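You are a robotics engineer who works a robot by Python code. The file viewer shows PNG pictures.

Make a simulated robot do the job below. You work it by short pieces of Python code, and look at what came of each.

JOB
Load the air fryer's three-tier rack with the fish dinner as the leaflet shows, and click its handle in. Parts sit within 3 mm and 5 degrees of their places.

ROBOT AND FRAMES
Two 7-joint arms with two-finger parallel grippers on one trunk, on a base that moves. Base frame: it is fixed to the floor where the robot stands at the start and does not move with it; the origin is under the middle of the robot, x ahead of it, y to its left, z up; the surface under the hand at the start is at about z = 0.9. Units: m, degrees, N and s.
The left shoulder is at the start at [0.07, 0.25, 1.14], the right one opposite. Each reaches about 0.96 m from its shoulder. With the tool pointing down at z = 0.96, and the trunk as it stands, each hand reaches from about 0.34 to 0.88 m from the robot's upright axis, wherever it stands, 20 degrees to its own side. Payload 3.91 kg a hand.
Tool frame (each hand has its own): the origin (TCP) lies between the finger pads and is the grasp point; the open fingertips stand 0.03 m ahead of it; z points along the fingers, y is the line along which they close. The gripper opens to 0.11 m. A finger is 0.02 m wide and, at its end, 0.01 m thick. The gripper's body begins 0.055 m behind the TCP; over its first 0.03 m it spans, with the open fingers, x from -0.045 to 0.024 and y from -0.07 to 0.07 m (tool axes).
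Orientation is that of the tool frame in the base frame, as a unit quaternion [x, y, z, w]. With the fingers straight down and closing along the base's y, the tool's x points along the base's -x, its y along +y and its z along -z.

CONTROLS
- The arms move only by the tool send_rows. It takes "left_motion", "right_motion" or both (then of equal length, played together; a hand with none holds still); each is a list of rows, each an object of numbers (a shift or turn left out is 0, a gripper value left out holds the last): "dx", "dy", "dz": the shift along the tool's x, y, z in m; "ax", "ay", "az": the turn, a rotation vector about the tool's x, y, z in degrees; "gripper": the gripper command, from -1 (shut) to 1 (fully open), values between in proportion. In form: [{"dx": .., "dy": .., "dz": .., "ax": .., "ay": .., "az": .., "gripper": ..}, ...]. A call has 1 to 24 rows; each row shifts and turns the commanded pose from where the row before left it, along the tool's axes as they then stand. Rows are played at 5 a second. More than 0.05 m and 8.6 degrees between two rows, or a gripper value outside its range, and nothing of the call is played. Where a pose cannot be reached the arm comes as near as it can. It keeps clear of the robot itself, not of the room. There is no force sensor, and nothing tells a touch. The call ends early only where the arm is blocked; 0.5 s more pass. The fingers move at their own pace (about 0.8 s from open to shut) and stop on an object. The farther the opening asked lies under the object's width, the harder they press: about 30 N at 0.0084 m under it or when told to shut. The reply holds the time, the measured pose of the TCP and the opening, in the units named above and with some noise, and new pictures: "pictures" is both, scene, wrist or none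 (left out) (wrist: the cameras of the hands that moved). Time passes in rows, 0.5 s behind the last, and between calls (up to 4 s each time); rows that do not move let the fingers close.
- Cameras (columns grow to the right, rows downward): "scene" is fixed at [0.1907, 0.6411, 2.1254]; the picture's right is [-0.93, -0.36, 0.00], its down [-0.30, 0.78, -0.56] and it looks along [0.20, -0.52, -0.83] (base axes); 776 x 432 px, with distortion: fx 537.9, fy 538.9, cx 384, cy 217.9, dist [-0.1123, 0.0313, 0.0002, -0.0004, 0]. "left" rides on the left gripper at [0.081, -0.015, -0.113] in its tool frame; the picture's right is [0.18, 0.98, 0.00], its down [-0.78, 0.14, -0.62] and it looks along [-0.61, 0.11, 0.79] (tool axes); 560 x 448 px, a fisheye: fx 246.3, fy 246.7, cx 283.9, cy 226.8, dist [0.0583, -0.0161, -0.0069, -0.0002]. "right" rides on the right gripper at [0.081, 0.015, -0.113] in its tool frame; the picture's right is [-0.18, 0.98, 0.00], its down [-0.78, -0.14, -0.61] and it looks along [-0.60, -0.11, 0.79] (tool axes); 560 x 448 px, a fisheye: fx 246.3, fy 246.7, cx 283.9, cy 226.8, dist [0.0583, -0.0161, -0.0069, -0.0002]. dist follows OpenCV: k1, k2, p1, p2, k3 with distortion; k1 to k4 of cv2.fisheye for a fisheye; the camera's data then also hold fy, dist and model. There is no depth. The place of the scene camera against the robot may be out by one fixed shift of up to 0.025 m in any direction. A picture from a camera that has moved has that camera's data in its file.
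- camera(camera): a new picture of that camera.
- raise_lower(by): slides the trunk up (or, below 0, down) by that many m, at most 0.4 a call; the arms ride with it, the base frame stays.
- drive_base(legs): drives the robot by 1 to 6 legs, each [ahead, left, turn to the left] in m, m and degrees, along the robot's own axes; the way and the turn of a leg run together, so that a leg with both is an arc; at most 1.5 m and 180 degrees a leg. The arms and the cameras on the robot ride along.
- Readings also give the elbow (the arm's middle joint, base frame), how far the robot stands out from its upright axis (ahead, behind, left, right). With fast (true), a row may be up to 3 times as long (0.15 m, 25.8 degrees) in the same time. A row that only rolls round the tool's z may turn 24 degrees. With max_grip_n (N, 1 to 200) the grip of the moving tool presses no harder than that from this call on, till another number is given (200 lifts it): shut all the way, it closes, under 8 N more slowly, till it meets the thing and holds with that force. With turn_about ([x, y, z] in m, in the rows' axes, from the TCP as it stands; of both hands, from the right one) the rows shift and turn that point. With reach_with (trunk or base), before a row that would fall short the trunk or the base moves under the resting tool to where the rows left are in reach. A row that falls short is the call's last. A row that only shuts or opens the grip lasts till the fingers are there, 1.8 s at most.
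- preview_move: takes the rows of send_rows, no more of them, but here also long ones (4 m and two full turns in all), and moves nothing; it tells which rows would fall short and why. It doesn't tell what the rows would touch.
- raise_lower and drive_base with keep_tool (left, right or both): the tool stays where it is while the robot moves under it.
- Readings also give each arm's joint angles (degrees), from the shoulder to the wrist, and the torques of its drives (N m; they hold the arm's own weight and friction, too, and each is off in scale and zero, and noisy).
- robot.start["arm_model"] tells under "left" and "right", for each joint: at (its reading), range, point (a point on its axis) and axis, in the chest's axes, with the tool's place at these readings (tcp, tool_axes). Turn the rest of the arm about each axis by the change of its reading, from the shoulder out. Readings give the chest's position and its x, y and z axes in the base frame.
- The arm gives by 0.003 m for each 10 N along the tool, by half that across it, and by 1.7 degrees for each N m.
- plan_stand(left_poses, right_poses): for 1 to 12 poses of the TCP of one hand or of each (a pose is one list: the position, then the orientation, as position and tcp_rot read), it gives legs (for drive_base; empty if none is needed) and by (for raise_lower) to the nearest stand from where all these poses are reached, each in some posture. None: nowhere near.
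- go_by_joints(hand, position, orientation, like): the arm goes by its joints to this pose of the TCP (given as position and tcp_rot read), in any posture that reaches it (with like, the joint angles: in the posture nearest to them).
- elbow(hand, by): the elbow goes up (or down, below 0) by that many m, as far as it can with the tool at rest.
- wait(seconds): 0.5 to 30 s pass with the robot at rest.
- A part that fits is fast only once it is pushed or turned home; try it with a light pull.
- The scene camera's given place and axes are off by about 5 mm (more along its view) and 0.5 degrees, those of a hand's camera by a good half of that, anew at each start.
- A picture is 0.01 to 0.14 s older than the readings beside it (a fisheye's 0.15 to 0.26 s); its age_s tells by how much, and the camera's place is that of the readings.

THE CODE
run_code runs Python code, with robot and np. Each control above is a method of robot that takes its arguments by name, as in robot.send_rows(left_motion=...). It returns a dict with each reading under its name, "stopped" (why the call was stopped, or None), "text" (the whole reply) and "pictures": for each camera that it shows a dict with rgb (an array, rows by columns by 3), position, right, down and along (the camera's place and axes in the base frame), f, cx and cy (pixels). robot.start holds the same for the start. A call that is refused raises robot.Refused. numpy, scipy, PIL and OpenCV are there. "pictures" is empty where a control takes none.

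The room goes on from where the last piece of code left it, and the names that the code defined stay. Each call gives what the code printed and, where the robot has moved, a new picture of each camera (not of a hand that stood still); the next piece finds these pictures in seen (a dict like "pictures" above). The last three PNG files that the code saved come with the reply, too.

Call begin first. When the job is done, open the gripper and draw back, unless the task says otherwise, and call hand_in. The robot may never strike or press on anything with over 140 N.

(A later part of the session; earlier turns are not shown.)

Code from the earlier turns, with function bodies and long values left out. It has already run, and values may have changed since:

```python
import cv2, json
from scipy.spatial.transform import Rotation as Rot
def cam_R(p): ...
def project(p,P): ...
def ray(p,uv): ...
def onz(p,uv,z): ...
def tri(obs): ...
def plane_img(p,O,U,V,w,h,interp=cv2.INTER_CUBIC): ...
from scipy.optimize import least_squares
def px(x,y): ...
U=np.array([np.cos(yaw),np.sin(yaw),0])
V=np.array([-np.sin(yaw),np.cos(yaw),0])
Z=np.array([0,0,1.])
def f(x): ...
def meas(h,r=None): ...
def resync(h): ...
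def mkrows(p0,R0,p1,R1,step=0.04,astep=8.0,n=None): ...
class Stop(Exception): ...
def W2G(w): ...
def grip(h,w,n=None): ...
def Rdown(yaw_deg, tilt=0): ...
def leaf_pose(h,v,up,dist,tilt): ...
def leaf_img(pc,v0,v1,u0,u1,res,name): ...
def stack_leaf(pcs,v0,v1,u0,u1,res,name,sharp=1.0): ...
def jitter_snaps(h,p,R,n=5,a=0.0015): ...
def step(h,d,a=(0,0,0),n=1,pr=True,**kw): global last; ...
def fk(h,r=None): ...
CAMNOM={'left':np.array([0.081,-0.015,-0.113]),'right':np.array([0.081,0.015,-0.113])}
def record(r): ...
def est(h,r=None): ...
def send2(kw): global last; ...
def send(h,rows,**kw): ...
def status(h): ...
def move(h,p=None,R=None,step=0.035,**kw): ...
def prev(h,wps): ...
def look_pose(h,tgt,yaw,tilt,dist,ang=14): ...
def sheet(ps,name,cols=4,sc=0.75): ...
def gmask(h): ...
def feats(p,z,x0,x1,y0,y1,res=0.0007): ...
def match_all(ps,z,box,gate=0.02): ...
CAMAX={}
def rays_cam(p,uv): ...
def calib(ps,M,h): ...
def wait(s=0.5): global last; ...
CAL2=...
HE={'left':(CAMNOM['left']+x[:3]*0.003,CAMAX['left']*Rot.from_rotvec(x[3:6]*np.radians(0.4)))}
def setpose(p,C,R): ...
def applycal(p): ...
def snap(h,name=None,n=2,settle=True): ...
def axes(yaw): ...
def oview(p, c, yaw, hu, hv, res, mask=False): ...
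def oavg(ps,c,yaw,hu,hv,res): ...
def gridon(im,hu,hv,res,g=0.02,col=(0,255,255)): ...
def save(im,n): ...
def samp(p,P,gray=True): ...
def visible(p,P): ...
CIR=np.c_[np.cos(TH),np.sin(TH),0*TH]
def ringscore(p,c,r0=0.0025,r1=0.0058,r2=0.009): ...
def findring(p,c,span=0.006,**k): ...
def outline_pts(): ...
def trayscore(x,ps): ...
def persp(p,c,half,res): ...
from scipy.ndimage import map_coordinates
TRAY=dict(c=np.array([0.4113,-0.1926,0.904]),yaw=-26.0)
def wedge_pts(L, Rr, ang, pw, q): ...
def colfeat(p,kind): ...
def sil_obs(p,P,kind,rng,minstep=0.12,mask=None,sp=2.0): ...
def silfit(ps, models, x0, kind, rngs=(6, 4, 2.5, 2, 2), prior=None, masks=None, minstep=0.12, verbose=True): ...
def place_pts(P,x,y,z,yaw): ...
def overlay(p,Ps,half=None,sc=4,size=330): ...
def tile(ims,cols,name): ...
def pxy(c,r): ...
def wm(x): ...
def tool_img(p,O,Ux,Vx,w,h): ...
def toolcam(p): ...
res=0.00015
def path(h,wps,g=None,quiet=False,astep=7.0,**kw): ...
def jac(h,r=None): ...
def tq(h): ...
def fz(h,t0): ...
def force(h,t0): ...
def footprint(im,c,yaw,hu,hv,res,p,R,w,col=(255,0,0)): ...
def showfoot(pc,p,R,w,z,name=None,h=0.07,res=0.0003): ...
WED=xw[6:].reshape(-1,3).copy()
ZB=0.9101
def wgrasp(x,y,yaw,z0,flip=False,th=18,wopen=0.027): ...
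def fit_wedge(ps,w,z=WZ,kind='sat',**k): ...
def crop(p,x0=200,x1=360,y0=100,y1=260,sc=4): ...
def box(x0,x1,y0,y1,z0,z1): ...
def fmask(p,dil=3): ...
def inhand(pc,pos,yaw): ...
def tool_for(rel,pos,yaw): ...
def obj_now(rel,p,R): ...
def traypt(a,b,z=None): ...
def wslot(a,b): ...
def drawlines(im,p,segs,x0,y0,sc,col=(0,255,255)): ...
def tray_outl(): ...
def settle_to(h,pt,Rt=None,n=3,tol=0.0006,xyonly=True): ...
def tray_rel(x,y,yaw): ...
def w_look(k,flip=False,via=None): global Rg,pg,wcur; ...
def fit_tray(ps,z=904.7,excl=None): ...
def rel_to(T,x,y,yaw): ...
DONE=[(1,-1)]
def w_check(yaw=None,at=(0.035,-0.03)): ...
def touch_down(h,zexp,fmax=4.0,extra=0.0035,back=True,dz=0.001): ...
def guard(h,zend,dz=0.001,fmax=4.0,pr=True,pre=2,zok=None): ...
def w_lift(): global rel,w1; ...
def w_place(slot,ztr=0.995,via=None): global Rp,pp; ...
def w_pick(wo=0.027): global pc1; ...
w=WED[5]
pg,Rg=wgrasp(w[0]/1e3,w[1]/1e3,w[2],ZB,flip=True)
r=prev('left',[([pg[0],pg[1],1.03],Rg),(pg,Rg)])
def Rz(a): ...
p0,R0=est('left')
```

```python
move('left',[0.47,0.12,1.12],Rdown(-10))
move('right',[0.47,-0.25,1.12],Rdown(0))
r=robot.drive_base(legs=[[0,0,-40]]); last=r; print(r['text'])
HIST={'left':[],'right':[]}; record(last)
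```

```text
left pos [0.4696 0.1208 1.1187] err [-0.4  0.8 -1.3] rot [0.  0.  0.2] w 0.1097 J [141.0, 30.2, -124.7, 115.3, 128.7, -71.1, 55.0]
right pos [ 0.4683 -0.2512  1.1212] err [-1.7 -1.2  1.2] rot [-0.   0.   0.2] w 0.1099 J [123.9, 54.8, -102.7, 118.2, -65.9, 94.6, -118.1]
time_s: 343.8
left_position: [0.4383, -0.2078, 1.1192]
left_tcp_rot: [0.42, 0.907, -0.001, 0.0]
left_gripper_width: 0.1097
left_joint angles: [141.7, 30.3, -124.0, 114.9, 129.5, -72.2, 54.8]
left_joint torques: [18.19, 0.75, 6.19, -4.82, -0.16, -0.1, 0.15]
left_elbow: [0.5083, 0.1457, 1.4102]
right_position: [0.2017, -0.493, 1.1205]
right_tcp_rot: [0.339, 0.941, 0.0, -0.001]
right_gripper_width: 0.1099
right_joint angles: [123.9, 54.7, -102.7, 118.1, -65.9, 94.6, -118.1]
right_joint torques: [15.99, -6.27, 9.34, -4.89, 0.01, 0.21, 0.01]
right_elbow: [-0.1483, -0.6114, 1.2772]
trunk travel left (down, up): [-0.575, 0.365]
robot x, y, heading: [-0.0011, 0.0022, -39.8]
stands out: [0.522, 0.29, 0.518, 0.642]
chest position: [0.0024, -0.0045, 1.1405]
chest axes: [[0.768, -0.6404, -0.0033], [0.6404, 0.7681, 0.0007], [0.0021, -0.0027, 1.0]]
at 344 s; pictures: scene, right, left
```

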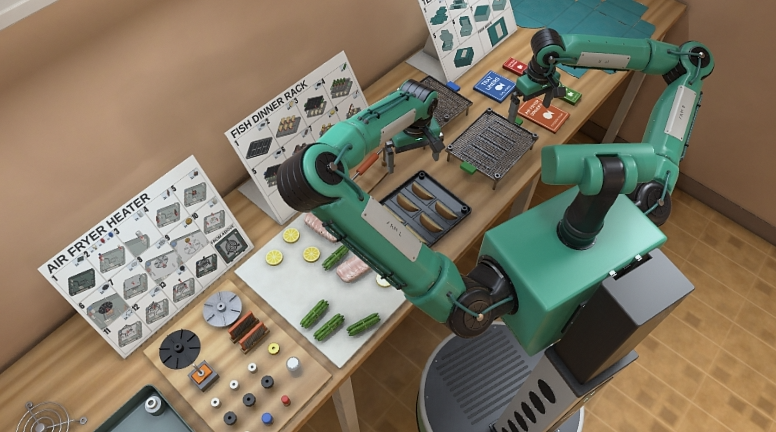

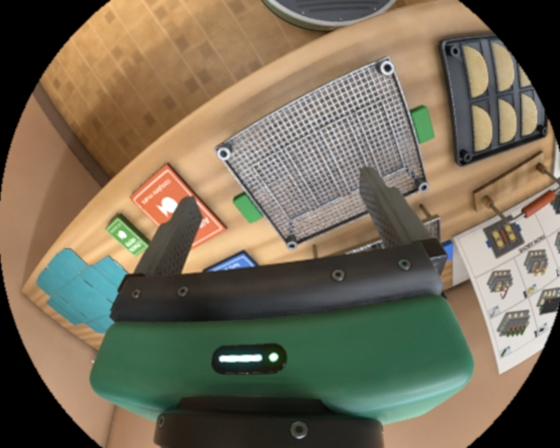

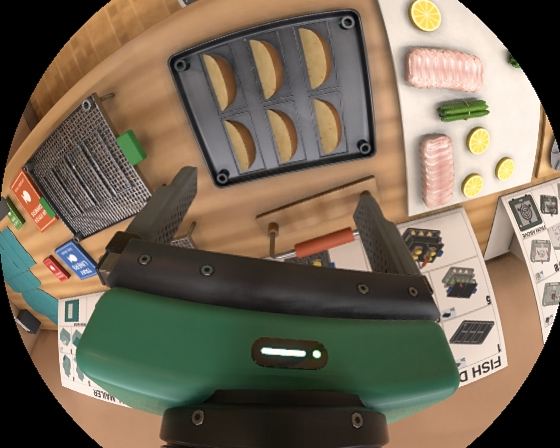

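```python
pc=snap('left'); T,d=fit_tray([pc]); print('tray shift after turn',d)
last=robot.elbow(hand='left',by=-0.12); record(last); print(last['left_joint angles'],last['left_elbow'])
move('left',[0.52,0.03,1.12],Rdown(-30))
plan3=[([0.2,-0.66,.91],-40,0,0.30),([0.2,-0.66,.91],-40,32,0.30),([0.25,-0.66,.91],-90,25,0.29),([0.25,-0.66,.91],-130,10,0.29),([0.25,-0.66,.91],-110,-10,0.28),([0.27,-0.62,.91],-60,-12,0.28),([0.25,-0.6,.91],0,10,0.29),([0.27,-0.6,.91],20,25,0.31),([0.28,-0.52,.93],10,0,0.28),([0.27,-0.5,.93],-22,5,0.27),([0.28,-0.5,.93],-70,10,0.28),([0.48,-0.58,.93],-60,10,0.28),([0.48,-0.57,.93],-22,5,0.27),([0.48,-0.57,.93],10,15,0.28)]
wps=[look_pose('right',*x) for x in plan3]
print([np.round(p,2).tolist() for p,R in wps])
r=prev('right',wps)
```

```text
tray shift after turn [ 0.66241137 -0.36658443  0.05847731]
[118.6, 37.4, -96.0, 114.9, 115.2, -90.9, 66.7] [0.5847, 0.135, 1.296]
left pos [0.5189 0.0302 1.1222] err [-1.1  0.2  2.2] rot [ 0.3  0.1 -0.1] w 0.1097 J [123.5, 76.8, -94.8, 129.3, 114.1, -106.5, 65.3]
[[0.2, -0.68, 1.09], [0.12, -0.62, 1.07], [0.24, -0.6, 1.07], [0.25, -0.64, 1.08], [0.22, -0.69, 1.06], [0.28, -0.67, 1.06], [0.23, -0.62, 1.08], [0.21, -0.64, 1.08], [0.3, -0.53, 1.09], [0.27, -0.51, 1.08], [0.26, -0.49, 1.09], [0.46, -0.57, 1.09], [0.48, -0.58, 1.08], [0.45, -0.59, 1.09]]
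right hand would fall short: row 8, 9, 14 (row 8: joint 7 at its end (1 is at the shoulder); short by 0.035 m and 27.0 degrees; another posture of the arm reaches the last pose; with reach_with the robot looks for a place from which the rows are in reach)
at 349 s; pictures: scene, left
```

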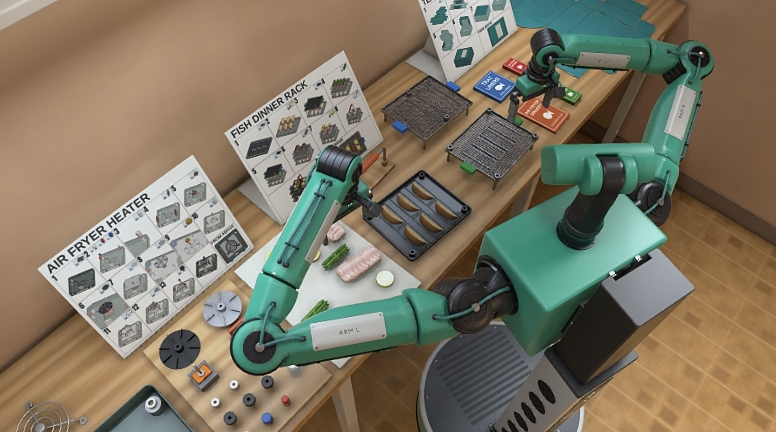

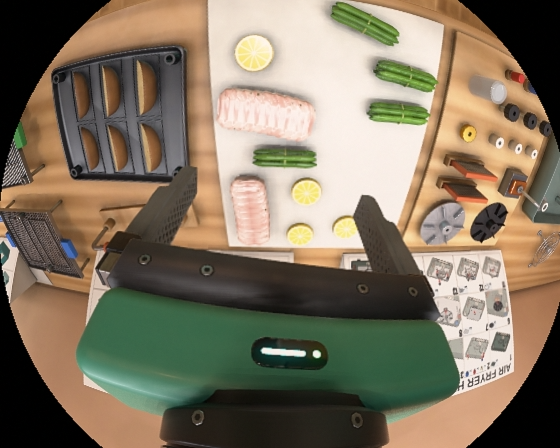

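```python
plan3=[([0.2,-0.66,.91],-40,0,0.30),([0.22,-0.66,.91],-40,32,0.30),([0.27,-0.5,.93],-30,5,0.27),([0.47,-0.57,.93],-30,5,0.27),([0.47,-0.58,.93],-75,15,0.28),([0.28,-0.5,.93],-80,10,0.28),([0.25,-0.66,.91],-90,28,0.29),([0.25,-0.66,.91],-130,-12,0.28),([0.27,-0.62,.91],-170,5,0.28),([0.27,-0.6,.91],-220,0,0.29),([0.25,-0.62,.91],-260,20,0.30),([0.27,-0.52,.93],-292,10,0.27),([0.45,-0.6,.93],-292,10,0.28),([0.25,-0.62,.91],-292,-10,0.28)]
wps=[look_pose('right',*x) for x in plan3]
print([np.round(p,2).tolist() for p,R in wps])
r=prev('right',wps)
if 'every row' in r['text']:
    CAL3=[]
    for p,R in wps:
        move('right',p,R); CAL3.append(snap('right'))
    sheet(CAL3,'a.png',3,0.9)
```

```text
[[0.2, -0.68, 1.09], [0.14, -0.62, 1.07], [0.26, -0.51, 1.08], [0.46, -0.58, 1.08], [0.45, -0.56, 1.09], [0.26, -0.49, 1.09], [0.24, -0.59, 1.06], [0.21, -0.69, 1.06], [0.27, -0.61, 1.07], [0.27, -0.58, 1.08], [0.27, -0.67, 1.08], [0.28, -0.54, 1.08], [0.46, -0.62, 1.09], [0.28, -0.59, 1.06]]
every row is in reach
right pos [ 0.196  -0.6783  1.0907] err [-0.8 -1.4  2.6] rot [-0.1  0.1  0. ] w 0.1099 J [116.9, 59.9, -105.6, 95.3, -76.3, 96.5, -145.5]
right pos [ 0.1445 -0.6153  1.0635] err [ 1.   0.1 -2. ] rot [-0.2 -0.  -0.1] w 0.1099 J [117.8, 81.1, -104.5, 129.7, -103.2, 76.1, -129.5]
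right pos [ 0.2637 -0.5131  1.0807] err [-1.1  1.2  0.9] rot [ 0.3 -0.2  0.4] w 0.1099 J [117.1, 50.0, -103.2, 112.5, -75.0, 87.3, -129.5]
right pos [ 0.4632 -0.5866  1.0791] err [-1.6 -2.3 -0.7] rot [-0.1 -0.1 -0. ] w 0.1099 J [108.3, 23.8, -102.4, 68.0, -75.7, 87.5, -147.1]
right pos [ 0.4485 -0.5578  1.0874] err [ 0.3 -1.2  0.7] rot [ 0.1  0.1 -0.3] w 0.1099 J [115.3, 23.3, -110.0, 79.6, -80.6, 84.8, -91.9]
right pos [ 0.2609 -0.4887  1.0879] err [-1.8 -0.4 -0.7] rot [-0.4 -0.3  0. ] w 0.1099 J [124.2, 44.9, -109.3, 116.6, -76.4, 87.7, -72.7]
right pos [ 0.2372 -0.5907  1.0647] err [ 2.2 -0.1  0.9] rot [0.1 0.1 0.1] w 0.1099 J [125.8, 49.0, -119.0, 116.6, -96.0, 89.9, -67.7]
right pos [ 0.2104 -0.6836  1.0602] err [ 1.4  2.  -2.3] rot [ 0.4 -0.3 -0. ] w 0.1099 J [117.9, 60.7, -112.8, 91.4, -65.8, 85.6, -61.8]
right pos [ 0.2672 -0.6054  1.0673] err [-0.8 -0.3 -1.9] rot [-0.4  0.3 -0.2] w 0.1099 J [123.6, 45.0, -119.8, 96.2, -68.4, 88.5, -5.9]
right pos [ 0.2718 -0.5812  1.0806] err [0.5 0.3 2.2] rot [ 0.1 -0.  -0.1] w 0.1099 J [128.2, 45.5, -122.8, 100.3, -65.1, 82.3, 45.8]
right pos [ 0.2737 -0.6708  1.0801] err [-0.3 -1.2 -0.1] rot [ 0.1 -0.1 -0. ] w 0.1099 J [121.1, 42.6, -125.6, 73.7, -46.9, 93.3, 62.6]
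right pos [ 0.2797 -0.5351  1.0782] err [-0.3  0.2 -1.2] rot [ 0.1 -0.1 -0.2] w 0.1099 J [129.8, 45.2, -124.7, 103.3, -55.6, 75.3, 118.0]
right pos [ 0.4585 -0.6166  1.0884] err [ 0.   2.5 -0.2] rot [ 0.2 -0.1 -0.1] w 0.1099 J [113.9, 21.0, -118.4, 55.9, -51.0, 85.5, 100.4]
right pos [ 0.2792 -0.593   1.0651] err [ 0.1 -5.   1.2] rot [-0.3 -0.   0.3] w 0.1099 J [127.9, 41.7, -125.2, 101.0, -73.2, 82.9, 121.4]
at 384 s; pictures: scene, right, a.png
```

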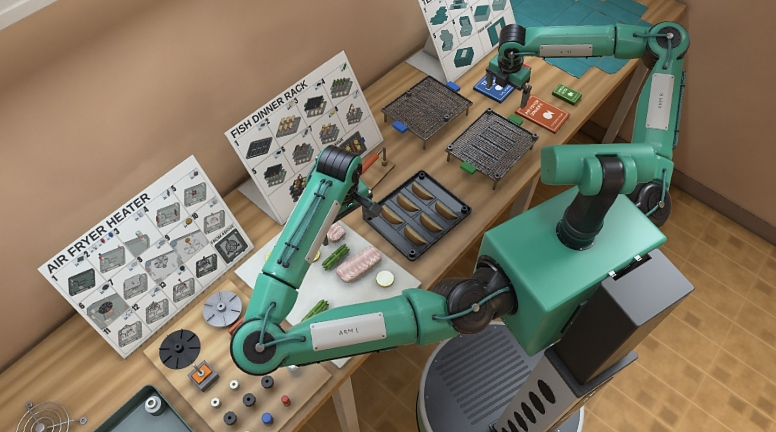

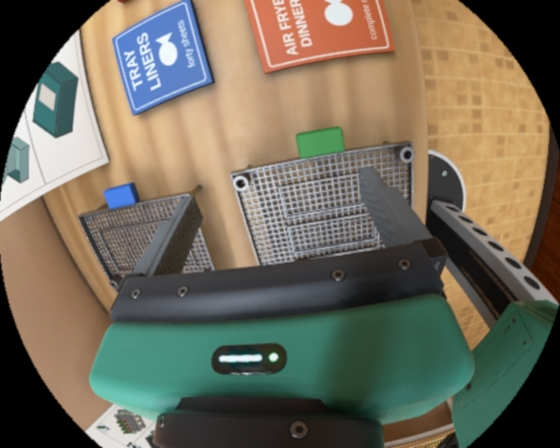

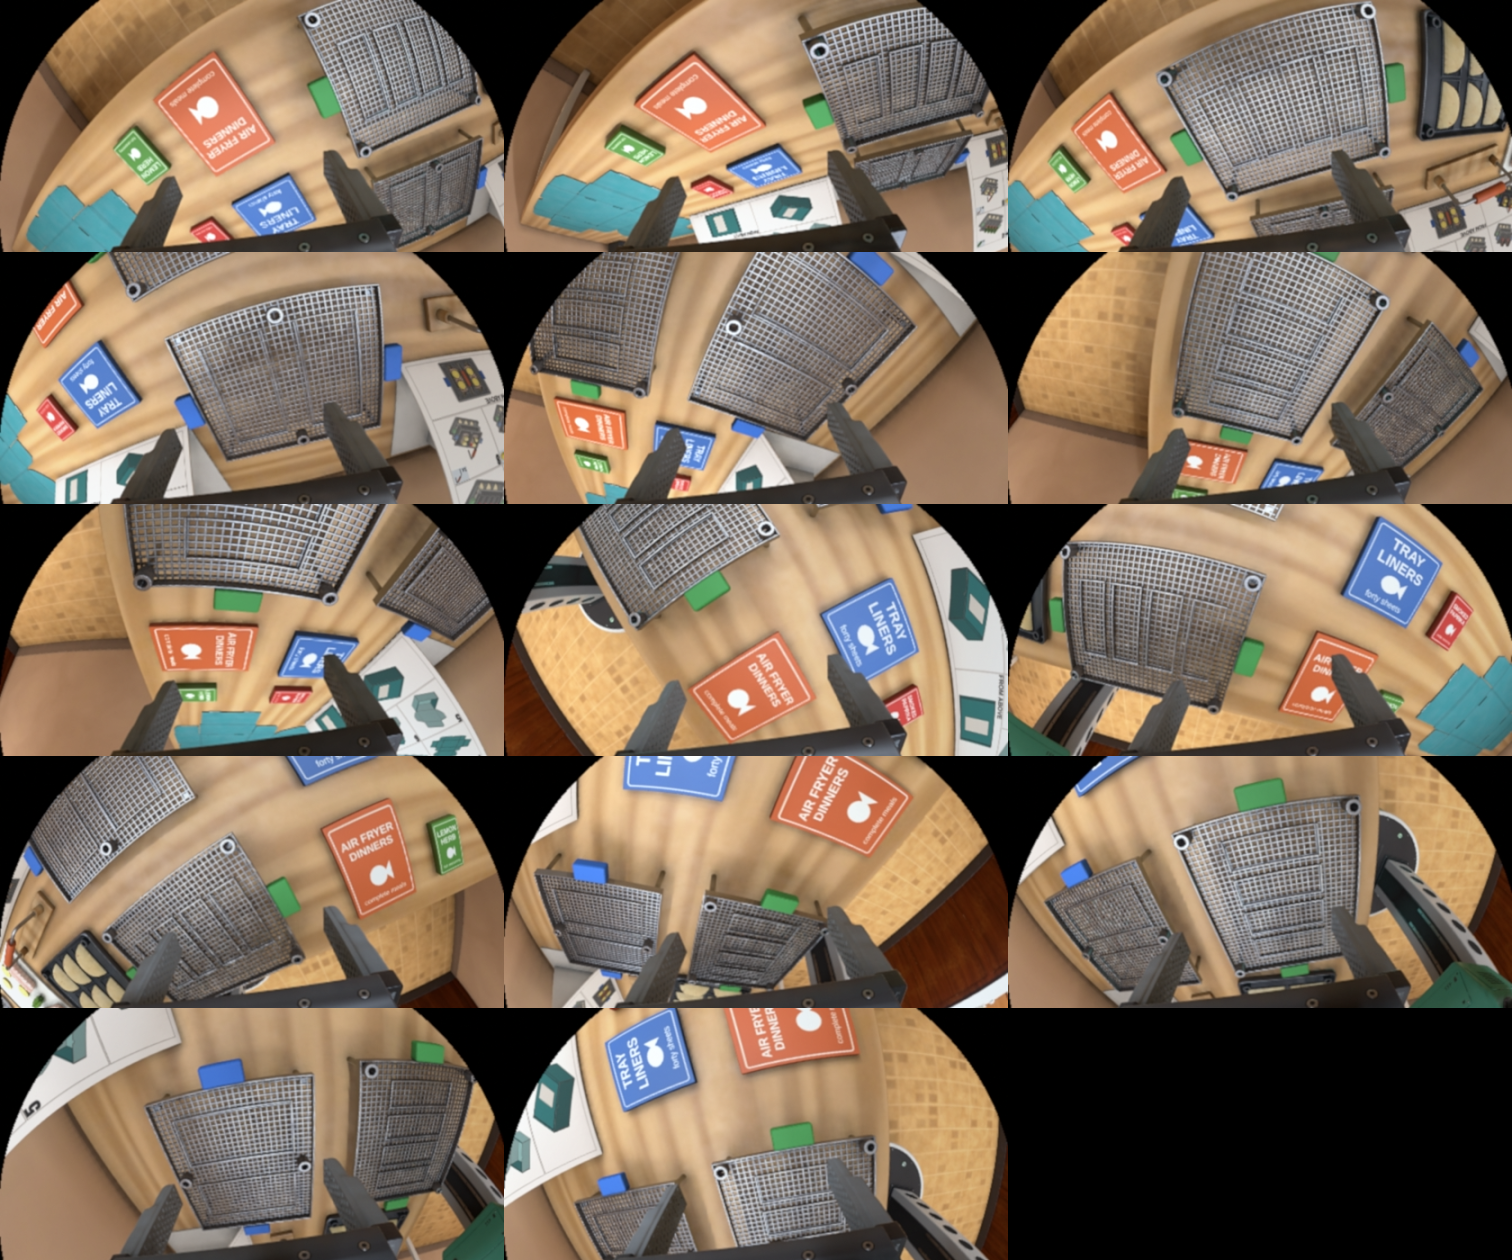

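```python
CAMAX['right']=Rot.from_quat([(pc['rot'].inv()*Rot.from_matrix(cam_R(pc))).as_quat() for pc in CAL3]).mean()
print(np.mean([pc['rot'].inv().apply(pc['position']-pc['tcp']) for pc in CAL3],0))
M=match_all(CAL3,0.912,(0.0,0.65,-1.0,-0.25),gate=0.012); print(len(M))
def keep(m):
    P=onz(CAL3[m[0]],m[2],0.945); uu,vv=P@U,P@V
    P2=onz(CAL3[m[0]],m[2],0.9)
    return (not (-0.48<vv<-0.2 and 0.33<uu<0.8)) and 0.31<P2@U<0.7
M=[m for m in M if keep(m)]; print(len(M))
x3,C3,R3,e=calib(CAL3,M,'right'); d=x3[6:].reshape(-1,6)
for i,pl in enumerate(plan3): print(pl[1:3],np.round(d[i,:3]*0.4,1),np.round(d[i,3:]*0.06,2),sum(1 for m in M if i in m[:2]))
```

```text
[ 0.08122324  0.01440154 -0.11259206]
6772
1900
median epi px before 1.5701102870676027 after 0.13852798944538852 inl 1674
dt mm [-0.75304917  4.84419496  0.88116766] +- [0.42166194 0.39679618 0.77110629] drot deg [-0.13792287  0.35678924  0.055114  ] +- [0.07098936 0.078685   0.07010413] view rms [0.66274234 0.51069472 0.3883415  0.23996192 0.35330504 0.38587125]
(-40, 0) [-0.2 -0.1 -0.2] [-0.01  0.01  0.01] 500
(-40, 32) [-0.  -0.3  0.3] [-0.04 -0.01 -0.01] 334
(-30, 5) [-0.3 -0.3  0.2] [-0.02  0.03 -0.02] 389
(-30, 5) [-0.1  0.1  0.1] [ 0.01  0.01 -0.01] 98
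(-75, 15) [ 0.   0.1 -0. ] [ 0.01  0.   -0.  ] 173
(-80, 10) [ 0.8  0.  -0.3] [ 0.02 -0.05  0.07] 122
(-90, 28) [ 0.   0.2 -0.1] [ 0.   -0.01 -0.01] 342
(-130, -12) [-0.2 -0.2 -0.2] [-0.01  0.02 -0.03] 664
(-170, 5) [0.1 0.3 0.1] [ 0.   -0.    0.02] 317
(-220, 0) [ 0.3 -0.2 -0.2] [ 0.   -0.03  0.  ] 385
(-260, 20) [-0.2  0.2  0. ] [0.02 0.02 0.  ] 237
(-292, 10) [0.1 0.1 0. ] [ 0.   -0.01  0.01] 7
(-292, 10) [-0.  0.  0.] [-0.  0.  0.] 0
(-292, -10) [-0.3  0.2  0.1] [ 0.01  0.01 -0.01] 232
at 384 s; pictures: none, as the robot has not moved
```

```python
HE['right']=(CAMNOM['right']+x3[:3]*0.003,CAMAX['right']*Rot.from_rotvec(x3[3:6]*np.radians(0.4)))
for i,p in enumerate(CAL3): setpose(p,C3[i],R3[i])
# cross-check with the finger tips, as for the left hand
p=CAL3[0]; im=plane_img(toolcam(p),[0.01,-0.09,-0.03],[0,0.000225,0],[0,0,0.000225],800,355); im=np.clip(im*1.3,0,255).astype(np.uint8)
for yy in (-0.075,-0.065,-0.055,0.055,0.065,0.075):
    for zz in (-0.02,-0.01,0,0.01,0.02,0.03): cv2.drawMarker(im,(int((yy+0.09)/0.000225),int((zz+0.03)/0.000225)),(0,255,255),cv2.MARKER_CROSS,7,1)
save(im,'c.png')
# rough socket places from two views
def sp(i,x,y): return (CAL3[i],np.array([(x-504*(i%3))/0.9,(y-252*(i//3))/0.9]))
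print(tri([sp(2,1164,78),sp(11,1353,806)]),tri([sp(2,1232,189),sp(11,1181,842)]),tri([sp(2,1384,152),sp(5,1381,301)]))
print(tri([sp(3,275,316),sp(4,734,327),sp(12,305,1166)]),tri([sp(3,303,438),sp(12,186,1184)]))
save(gridon(oview(CAL3[2],[0.28,-0.5,0.95],-21.5,0.13,0.16,0.0003),0.13,0.16,0.0003),'a.png')
save(gridon(oview(CAL3[3],[0.49,-0.57,0.95],-21.5,0.13,0.16,0.0003),0.13,0.16,0.0003),'b.png')
```

```text
(array([ 0.16391913, -0.5470289 ,  0.96326302]), [array([-0.4, -0.2]), array([-0.4,  0.2])]) (array([ 0.32015469, -0.60205783,  0.95244473]), [array([1.4, 1.6]), array([ 2. , -2.1])]) (array([ 0.38694251, -0.41138076,  0.96494924]), [array([ 0.1, -0.5]), array([0.4, 0.5])])
(array([ 0.43279202, -0.52600204,  0.96518162]), [array([-0.2, -0.8]), array([-1. ,  0.1]), array([-1.3,  0.5])]) (array([ 0.57349778, -0.58704575,  0.96495126]), [array([0.5, 0.7]), array([ 0.6, -0.7])])
at 384 s; pictures: c.png, a.png, b.png
```

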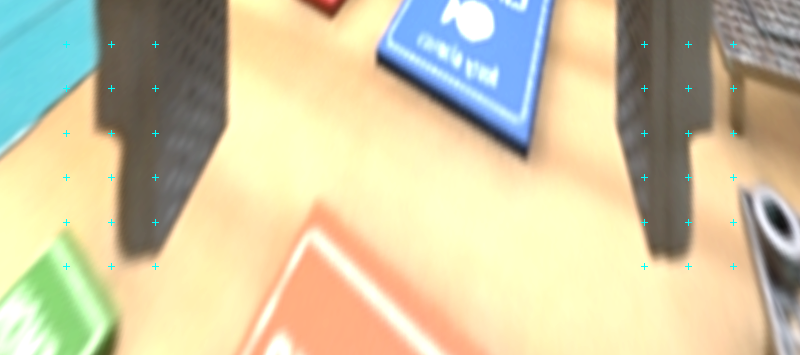

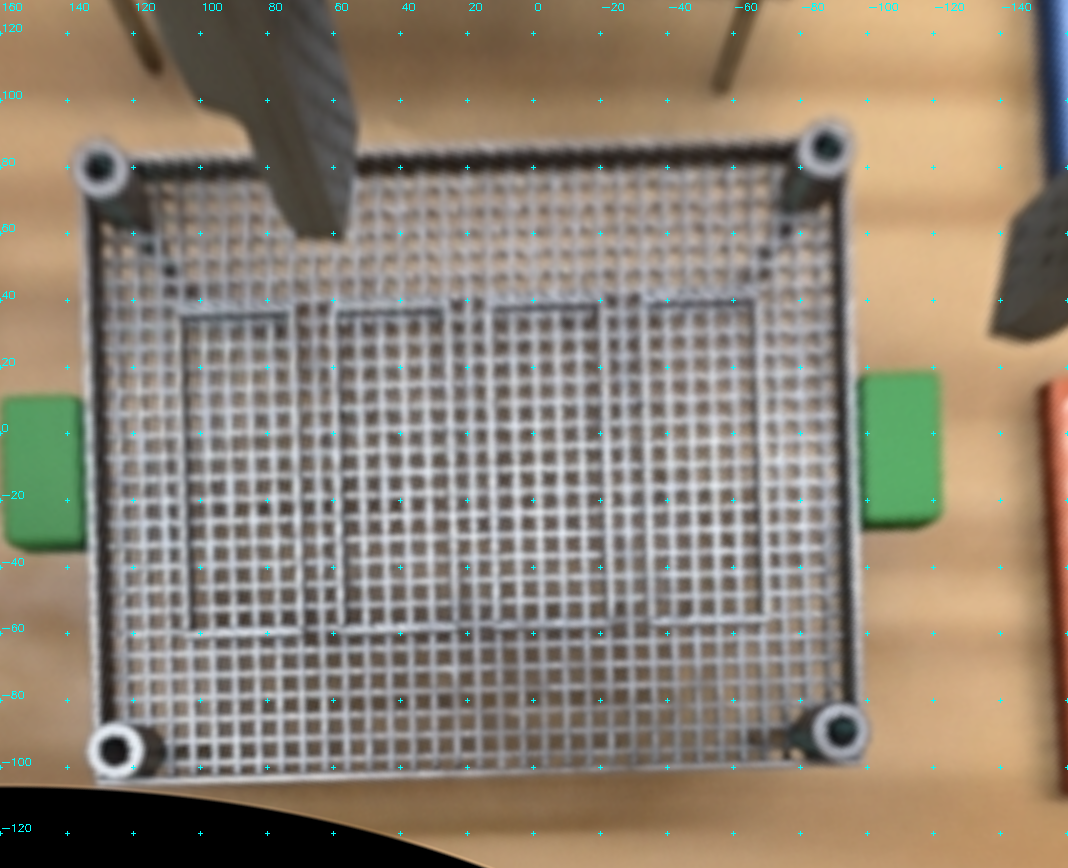

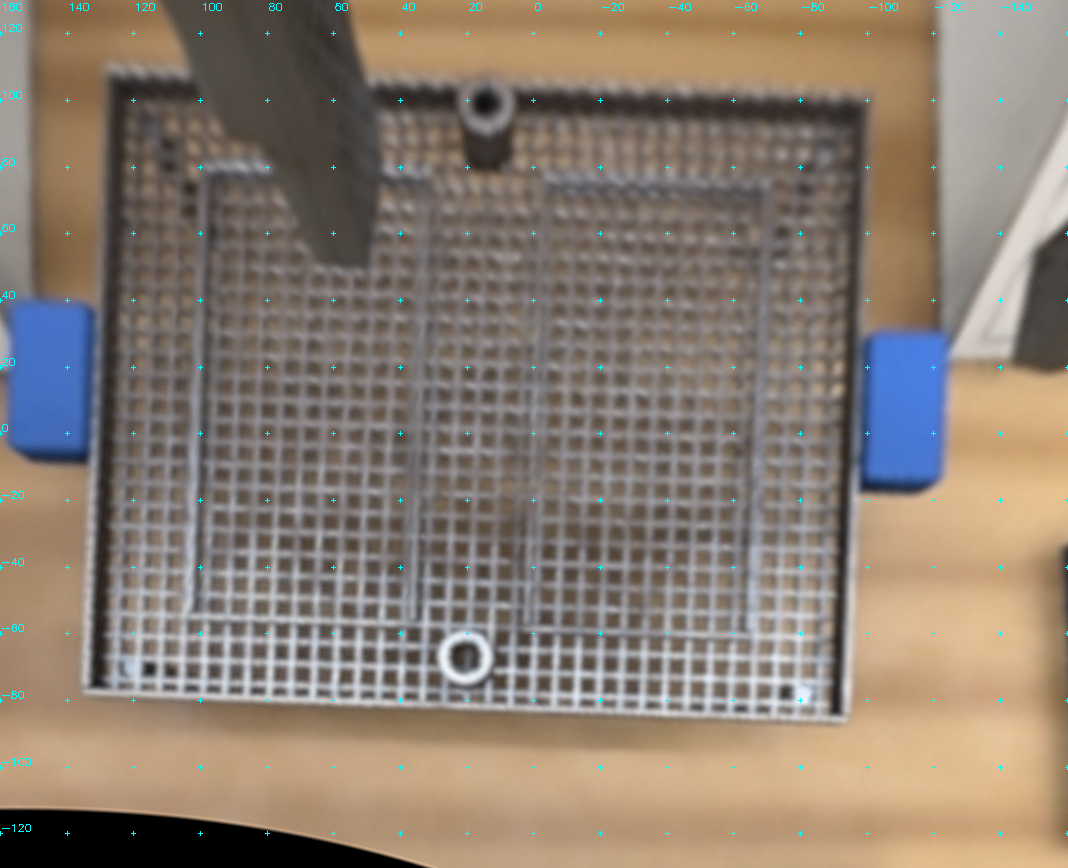

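```python
def finger_edges(ps):
    h=ps[0]['cam']; tc=toolcam(ps[0]); out={}
    sd=np.std([p['rgb'].astype(np.float32).mean(2) for p in ps],0); mean=np.mean([p['rgb'].astype(np.float32).mean(2) for p in ps],0)
    def prof(P):
        uv=project(tc,P); return map_coordinates(mean,[uv[...,1],uv[...,0]],order=3).mean(0)
    def edge(t,pr):
        g=np.abs(np.gradient(pr)); g=np.clip(g-0.4*g.max(),0,None); return (g*t).sum()/g.sum()
    for s in (1,-1):
        t=np.arange(0.061,0.069,0.0001); out['outer%d'%s]=edge(t,prof(np.array([[[0.01,s*y,z] for y in t] for z in np.linspace(0.006,0.022,9)])))
        t=np.arange(0.024,0.034,0.0001); out['tip%d'%s]=edge(t,prof(np.array([[[0.01,s*y,z] for z in t] for y in np.linspace(0.058,0.062,5)])))
        t=np.arange(-0.014,-0.002,0.0001); out['back%d'%s]=edge(t,prof(np.array([[[xx,s*0.056,z] for xx in t] for z in np.linspace(0.0,0.02,9)])))
    return {k:round(v*1e3,2) for k,v in out.items()},ps[0]['w']
print(finger_edges(CAL2)); print(finger_edges(CAL3))
```

```text
({'outer1': np.float64(65.23), 'tip1': np.float64(29.62), 'back1': np.float64(-9.22), 'outer-1': np.float64(64.92), 'tip-1': np.float64(29.62), 'back-1': np.float64(-9.96)}, 0.1101)
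({'outer1': np.float64(65.58), 'tip1': np.float64(28.18), 'back1': np.float64(-8.35), 'outer-1': np.float64(63.63), 'tip-1': np.float64(28.24), 'back-1': np.float64(-10.66)}, 0.1099)
at 384 s; pictures: none, as the robot has not moved
```

```python
fe,_=finger_edges(CAL3); tc=toolcam(CAL3[0])
FR=[]
for s in (1,-1):
    FR.append((rays_cam(tc,project(tc,[0.01,s*fe['outer%d'%s]/1e3,0.014])),0,0.01,1,s*0.06497))
    FR.append((rays_cam(tc,project(tc,[0.01,s*0.06,fe['tip%d'%s]/1e3])),0,0.01,2,0.0296))
    FR.append((rays_cam(tc,project(tc,[fe['back%d'%s]/1e3,s*0.056,0.01])),1,s*0.0559,0,-0.0096))
def fingerres(x,h='right'):
    C=CAMNOM[h]+x[:3]*0.003; R=CAMAX[h]*Rot.from_rotvec(x[3:6]*np.radians(0.4)); out=[]
    for rc,ax,val,ax2,want in FR:
        d=R.apply(rc); P=C+d*(val-C[ax])/d[ax]; out.append((P[ax2]-want)/(0.0002 if ax==0 else 0.0006))
    return np.array(out)
ps=CAL3; h='right'
I=np.array([m[0] for m in M]);J=np.array([m[1] for m in M]); ra=rays_cam(ps[0],np.array([m[2] for m in M])); rb=rays_cam(ps[0],np.array([m[3] for m in M])); n=len(ps)
d3=x3[6:].reshape(n,6)
Rt=Rot.from_rotvec(d3[:,3:]*np.radians(0.06)).inv()*R3*HE['right'][1].inv()
Pt=C3-(R3*HE['right'][1].inv()).apply(HE['right'][0])-d3[:,:3]*0.0004
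def poses(x):
    d=x[6:].reshape(n,6); R=Rot.from_rotvec(d[:,3:]*np.radians(0.06))*Rt
    return Pt+d[:,:3]*0.0004+R.apply(CAMNOM[h]+x[:3]*0.003),R*CAMAX[h]*Rot.from_rotvec(x[3:6]*np.radians(0.4))
def epi(x):
    C,R=poses(x); a=R[I].apply(ra); b=R[J].apply(rb); t=C[J]-C[I]
    return (np.cross(a,b)*t).sum(1)/np.sqrt((np.cross(t,a)**2).sum(1)+(np.cross(t,b)**2).sum(1))*246
xx=x3.copy()
for it in range(3):
    w=1/np.sqrt(1+(epi(xx)/0.35)**2)/0.5
    xx=least_squares(lambda x:np.r_[epi(x)*w,x,fingerres(x)],xx).x
print(xx[:3]*3,xx[3:6]*0.4,np.median(np.abs(epi(xx))),xx[6:].reshape(n,6).std(0),fingerres(xx))
C3b,R3b=poses(xx)
HE['right']=(CAMNOM[h]+xx[:3]*0.003,CAMAX[h]*Rot.from_rotvec(xx[3:6]*np.radians(0.4)))
for i,p in enumerate(CAL3): setpose(p,C3b[i],R3b[i])
print(finger_edges(CAL3))
def ring3d(ps,c,span=0.004,pr=True,minel=0.55):
    c=np.array(c,float)
    for it in range(2):
        obs=[]
        for p in ps:
            d=c-p['position']
            if -d[2]/np.linalg.norm(d)>minel and np.linalg.norm(d)<0.38 and visible(p,c+CIR*0.009):
                q,s=findring(p,c,span if it==0 else 0.001,r0=0.0028,r1=0.0058,r2=0.0028); obs.append((p,project(p,q)))
        X,res=tri(obs); bad=[np.linalg.norm(r_)>1.0 for r_ in res]
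        if any(bad) and len(obs)-sum(bad)>=2: X,res=tri([o for o,b in zip(obs,bad) if not b])
        c=X
    if pr: print(np.round(X,4),len(obs),np.round(np.abs(res).max(),1))
    return X
u,v=axes(-19.8); cg=np.array([0.2755,-0.479,0.964])
SG=np.array([ring3d(CAL3,cg+a*0.082*u+b*0.102*v,0.003) for a,b in ((1,1),(1,-1),(-1,-1),(-1,1))])
def frame4(S):
    dv=S[0]-S[1]+S[3]-S[2]; du=S[0]-S[3]+S[1]-S[2]
    y=(np.degrees(np.arctan2(-dv[0],dv[1]))*1.5+np.degrees(np.arctan2(du[1],du[0])))/2.5
    print('sides',np.round([np.linalg.norm(S[i]-S[(i+1)%4]) for i in range(4)],4))
    return dict(c=S.mean(0),yaw=y)
GT=frame4(SG); print(GT)
SB=np.array([ring3d(CAL3,c,0.003) for c in ([0.4328,-0.526,0.965],[0.5735,-0.587,0.965])]); d=SB[1]-SB[0]
BT=dict(c=SB.mean(0),yaw=np.degrees(np.arctan2(d[1],d[0]))); print(BT,np.linalg.norm(d))
```

```text
[-0.09674468  3.74673206  1.5350227 ] [-0.21139962  0.51108739  0.12305281] 0.1428063765307805 [0.69670514 0.65997647 0.47595454 0.28779735 0.41189162 0.37536588] [ 0.96999022 -0.62344354  0.35589211  0.89718887  0.36216094  0.52038297]
({'outer1': np.float64(65.14), 'tip1': np.float64(29.49), 'back1': np.float64(-9.65), 'outer-1': np.float64(64.73), 'tip-1': np.float64(29.58), 'back-1': np.float64(-9.41)}, 0.1099)
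[ 0.3885 -0.4115  0.9644] 4 0.6
[ 0.3188 -0.6033  0.9646] 13 0.9
[ 0.1647 -0.5474  0.9642] 10 0.8
Traceback (most recent call last):
  File "code51", line 47, in <module>
    SG=np.array([ring3d(CAL3,cg+a*0.082*u+b*0.102*v,0.003) for a,b in ((1,1),(1,-1),(-1,-1),(-1,1))])
                 ~~~~~~^^^^^^^^^^^^^^^^^^^^^^^^^^^^^^^^^^^
  File "code51", line 41, in ring3d
    X,res=tri(obs); bad=[np.linalg.norm(r_)>1.0 for r_ in res]
          ~~~^^^^^
  File "code2", line 39, in tri
    X=np.linalg.solve(A,b)
numpy.linalg.LinAlgError: Singular matrix
at 384 s; pictures: none, as the robot has not moved
```

```python
def frame4(S):
    dv=S[0]-S[1]+S[3]-S[2]; du=S[0]-S[3]+S[1]-S[2]
    y=(np.degrees(np.arctan2(-dv[0],dv[1]))*1.5+np.degrees(np.arctan2(du[1],du[0])))/2.5
    print('sides',np.round([np.linalg.norm(S[i]-S[(i+1)%4]) for i in range(4)],4))
    return dict(c=S.mean(0),yaw=y)
SG=[ring3d(CAL3,cg+a*0.082*u+b*0.102*v,0.003) for a,b in ((1,1),(1,-1),(-1,-1))]
SG=np.array(SG+[SG[0]+SG[2]-SG[1]]); GT=frame4(SG); print(GT)
SB=np.array([ring3d(CAL3,c,0.003) for c in ([0.4328,-0.526,0.965],[0.5735,-0.587,0.965])]); d=SB[1]-SB[0]
BT=dict(c=SB.mean(0),yaw=np.degrees(np.arctan2(d[1],d[0]))); print(BT,np.linalg.norm(d))
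def tp(T,a,b,z=None):
    u,v=axes(T['yaw']); P=np.array(T['c'],float)+a*u+b*v
    if z is not None: P[2]=z
    return P
RL=lambda T:Rdown(T['yaw']-90); RR=lambda T:Rdown(T['yaw']+90)
prev('left',[([0.45,-0.2,1.08],Rdown(-80)),(tp(GT,0,0.125,1.05),RL(GT)),(tp(GT,0,0.125,0.97),RL(GT)),(tp(GT,0,0.125,1.03),RL(GT)),(tp(TRAY,0,0.125,1.03),RL(TRAY)),(tp(TRAY,0,0.125,0.97),RL(TRAY))])
prev('right',[(tp(GT,0,-0.125,1.05),RR(GT)),(tp(GT,0,-0.125,0.97),RR(GT)),(tp(GT,0,-0.125,1.03),RR(GT)),(tp(TRAY,0,-0.125,1.03),RR(TRAY)),(tp(TRAY,0,-0.125,0.97),RR(TRAY))]);
```

```text
[ 0.3885 -0.4115  0.9644] 4 0.6
[ 0.3188 -0.6033  0.9646] 13 0.9
[ 0.1647 -0.5474  0.9642] 10 0.8
sides [0.204  0.1639 0.204  0.1639]
{'c': array([ 0.27660456, -0.47944149,  0.96429634]), 'yaw': np.float64(-19.96213261552374)}
[ 0.4324 -0.5264  0.9649] 5 0.5
[ 0.5756 -0.5892  0.9637] 2 0.1
{'c': array([ 0.50400801, -0.55778874,  0.96426651]), 'yaw': np.float64(-23.705420792790772)} 0.1563100890997132
every row is in reach
every row is in reach
at 384 s; pictures: scene
```

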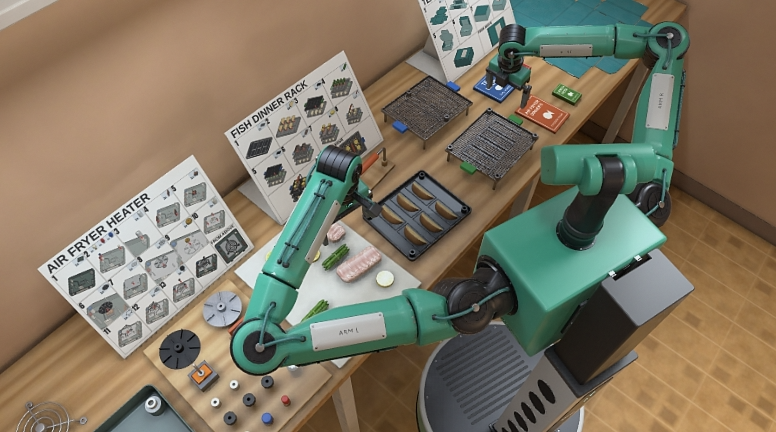

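```python
move('right',tp(GT,0,-0.16,1.06),RR(GT))
V1=[]
for tgt,yaw,tilt,dist in ((tp(TRAY,0,0.02,0.92),-60,0,0.28),(tp(TRAY,0,0.02,0.92),-116,5,0.28),(tp(TRAY,0,-0.05,0.92),-116,-5,0.26),(tp(GT,0,0.11,0.93),-110,30,0.25),(tp(GT,0,0.11,0.95),-110,0,0.24),(tp(GT,0,0.07,0.95),-75,0,0.25)):
    p,R=look_pose('left',tgt,yaw,tilt,dist); print(np.round(p,3))
    if 'every row' not in prev('left',[(p,R)])['text']: continue
    move('left',p,R); V1.append(snap('left'))
sheet(V1,'a.png',2,1.3)
```

```text
right pos [ 0.2215 -0.6282  1.0596] err [-0.5  1.6 -0.4] rot [0.2 0.3 0.2] w 0.1099 J [127.6, 53.8, -124.2, 101.1, -69.5, 83.9, 109.6]
[ 0.44  -0.179  1.079]
every row is in reach
left pos [ 0.4392 -0.1812  1.0781] err [-0.5 -2.3 -0.6] rot [-0.4 -0.2  0.3] w 0.1097 J [114.6, 41.9, -96.3, 121.2, 110.5, -89.3, 58.1]
[ 0.434 -0.181  1.079]
every row is in reach
left pos [ 0.433  -0.1791  1.0793] err [-0.8  1.8  0.1] rot [ 0.1 -0.1 -0.4] w 0.1097 J [108.7, 44.3, -89.2, 123.1, 108.3, -89.2, 2.9]
[ 0.39  -0.272  1.057]
every row is in reach
left pos [ 0.3899 -0.2702  1.0562] err [ 0.3  1.3 -1. ] rot [-0.  -0.   0.3] w 0.1097 J [108.5, 23.8, -94.2, 110.5, 107.7, -92.2, 9.7]
[ 0.344 -0.337  1.052]
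every row is in reach
left pos [ 0.3453 -0.3379  1.0548] err [ 1.  -0.9  2.3] rot [ 0.2  0.3 -0.4] w 0.1097 J [100.2, 28.1, -88.0, 117.9, 90.6, -63.6, 21.8]
[ 0.32  -0.403  1.07 ]
every row is in reach
left pos [ 0.3199 -0.401   1.0683] err [-0.5  1.7 -1.6] rot [-0.2 -0.1  0.2] w 0.1097 J [107.5, 5.0, -92.3, 91.5, 107.0, -88.8, 16.0]
[ 0.32 -0.43  1.08]
every row is in reach
left pos [ 0.3196 -0.4317  1.0789] err [-0.7 -2.1 -0.7] rot [ 0.1 -0.2  0.1] w 0.1097 J [110.6, 1.2, -94.8, 84.3, 110.6, -88.2, 46.8]
at 399 s; pictures: scene, right, left, a.png
```

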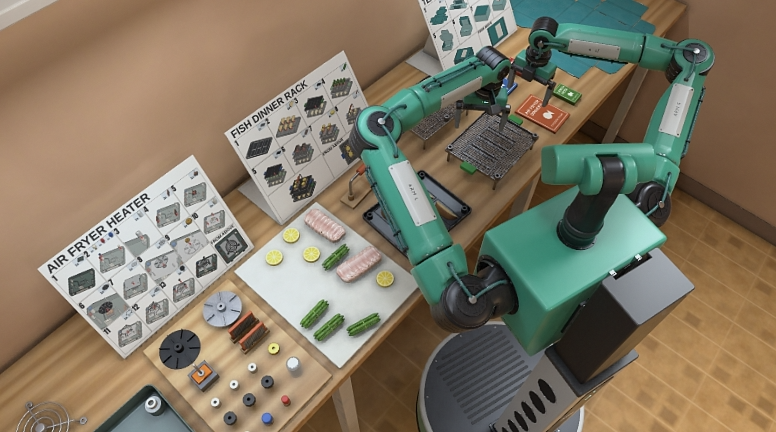

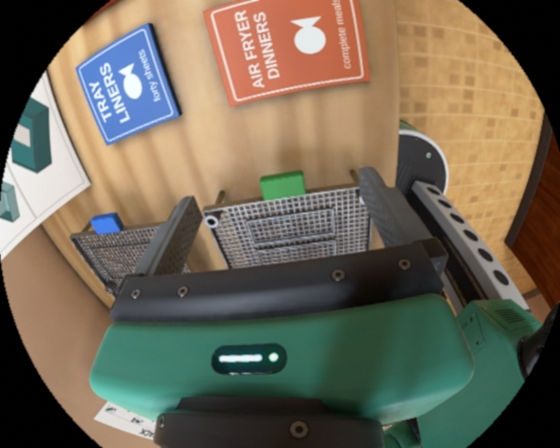

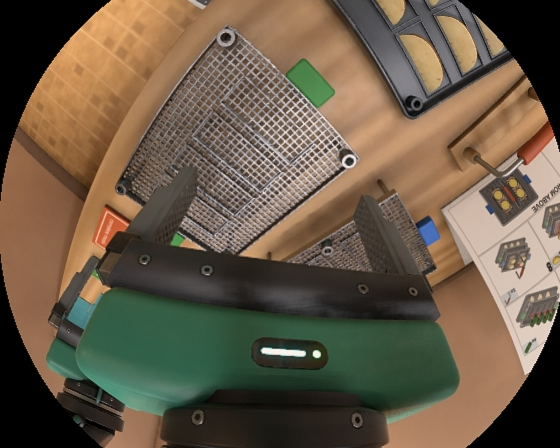

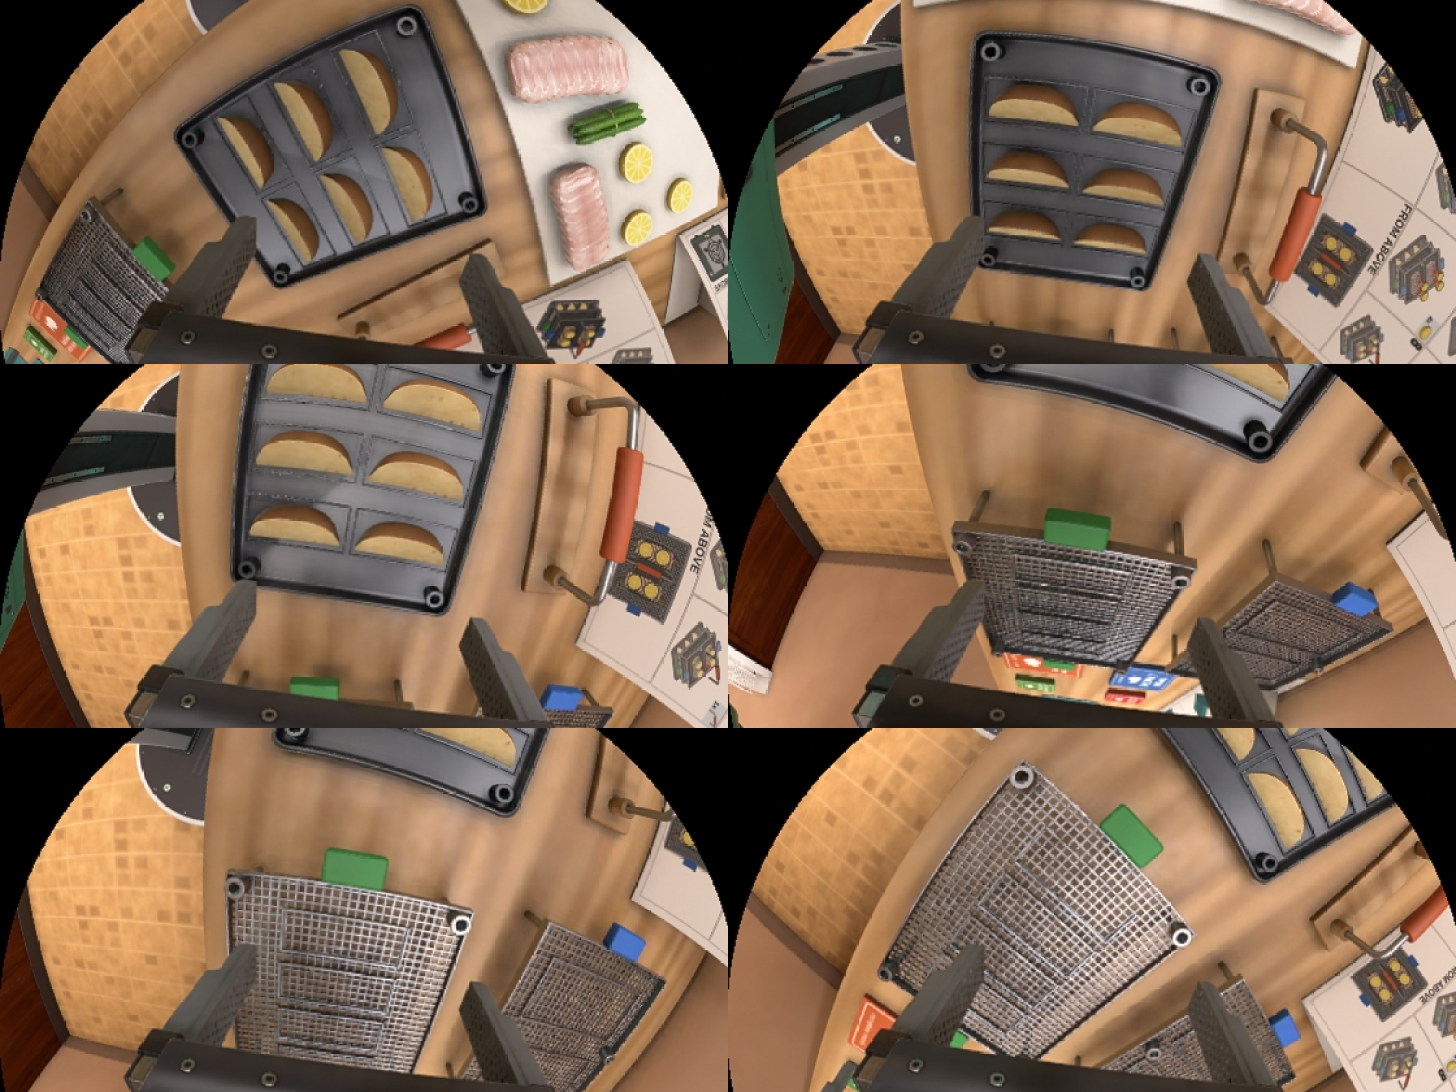

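```python
ST=np.array([ring3d(V1,tp(TRAY,a*0.082,b*0.102,0.9205),0.002) for a,b in ((1,1),(1,-1),(-1,-1),(-1,1))]); TS4=frame4(ST); print('tray by sockets',TS4)
print('tray by lines',fit_tray(V1[:3]))
SG=np.array([ring3d(V1[3:]+CAL3,tp(GT,a*0.082,b*0.102),0.002) for a,b in ((1,1),(1,-1),(-1,-1),(-1,1))]); GT=frame4(SG); print(GT)
for a in (1,-1): ring3d(V1[3:],tp(GT,a*0.082,0.102),0.002)
def tabpts(T,s,hw,v0,v1,z0,z1,du=0):
    return np.array([tp(T,du+a*hw,s*b,c) for a in (1,-1) for b in (v0,v1) for c in (z0,z1)])
xt=silfit([V1[3],V1[4],V1[5]],lambda x:[tabpts(GT,1,*(x/1e3))],[22,112,136,945,958,0],'green',rngs=(4,3,2,2)); print(xt)
xt2=silfit([CAL3[i] for i in (0,2,6,7,9,10,11,13)],lambda x:[tabpts(GT,-1,*(x/1e3))],[22,112,136,945,958,0],'green',rngs=(4,3,2,2)); print(xt2)
tile([overlay(p,[tabpts(GT,1,*(xt/1e3))]) for p in V1[3:]]+[overlay(CAL3[i],[tabpts(GT,-1,*(xt2/1e3))]) for i in (7,10,11)],3,'a.png')
# side elevation of the left end, in the plane of the legs
u,v=axes(GT['yaw']); res=0.0002
im=plane_img(V1[3],tp(GT,-0.11,0.102,0.98),u*res,-Z*res,1100,500)
for zz in np.arange(0.89,0.98,0.01):
    i=int(round((0.98-zz)/res)); cv2.putText(im,'%.2f'%zz,(0,i),0,0.4,(0,255,255),1)
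    for uu in (-0.082,0,0.082): cv2.drawMarker(im,(int(round((uu+0.11)/res)),i),(0,255,255),cv2.MARKER_CROSS,7,1)
save(im,'b.png')
```

```text
[ 0.5302 -0.137   0.9176] 2 0.1
[ 0.4412 -0.3204  0.9195] 6 0.9
Traceback (most recent call last):
  File "code54", line 2, in <module>
    ST=np.array([ring3d(V1,tp(TRAY,a*0.082,b*0.102,0.9205),0.002) for a,b in ((1,1),(1,-1),(-1,-1),(-1,1))]); TS4=frame4(ST); print('tray by sockets',TS4)
                 ~~~~~~^^^^^^^^^^^^^^^^^^^^^^^^^^^^^^^^^^^^^^^^^^
  File "code51", line 41, in ring3d
    X,res=tri(obs); bad=[np.linalg.norm(r_)>1.0 for r_ in res]
          ~~~^^^^^
  File "code2", line 39, in tri
    X=np.linalg.solve(A,b)
numpy.linalg.LinAlgError: Singular matrix
at 399 s; pictures: none, as the robot has not moved
```

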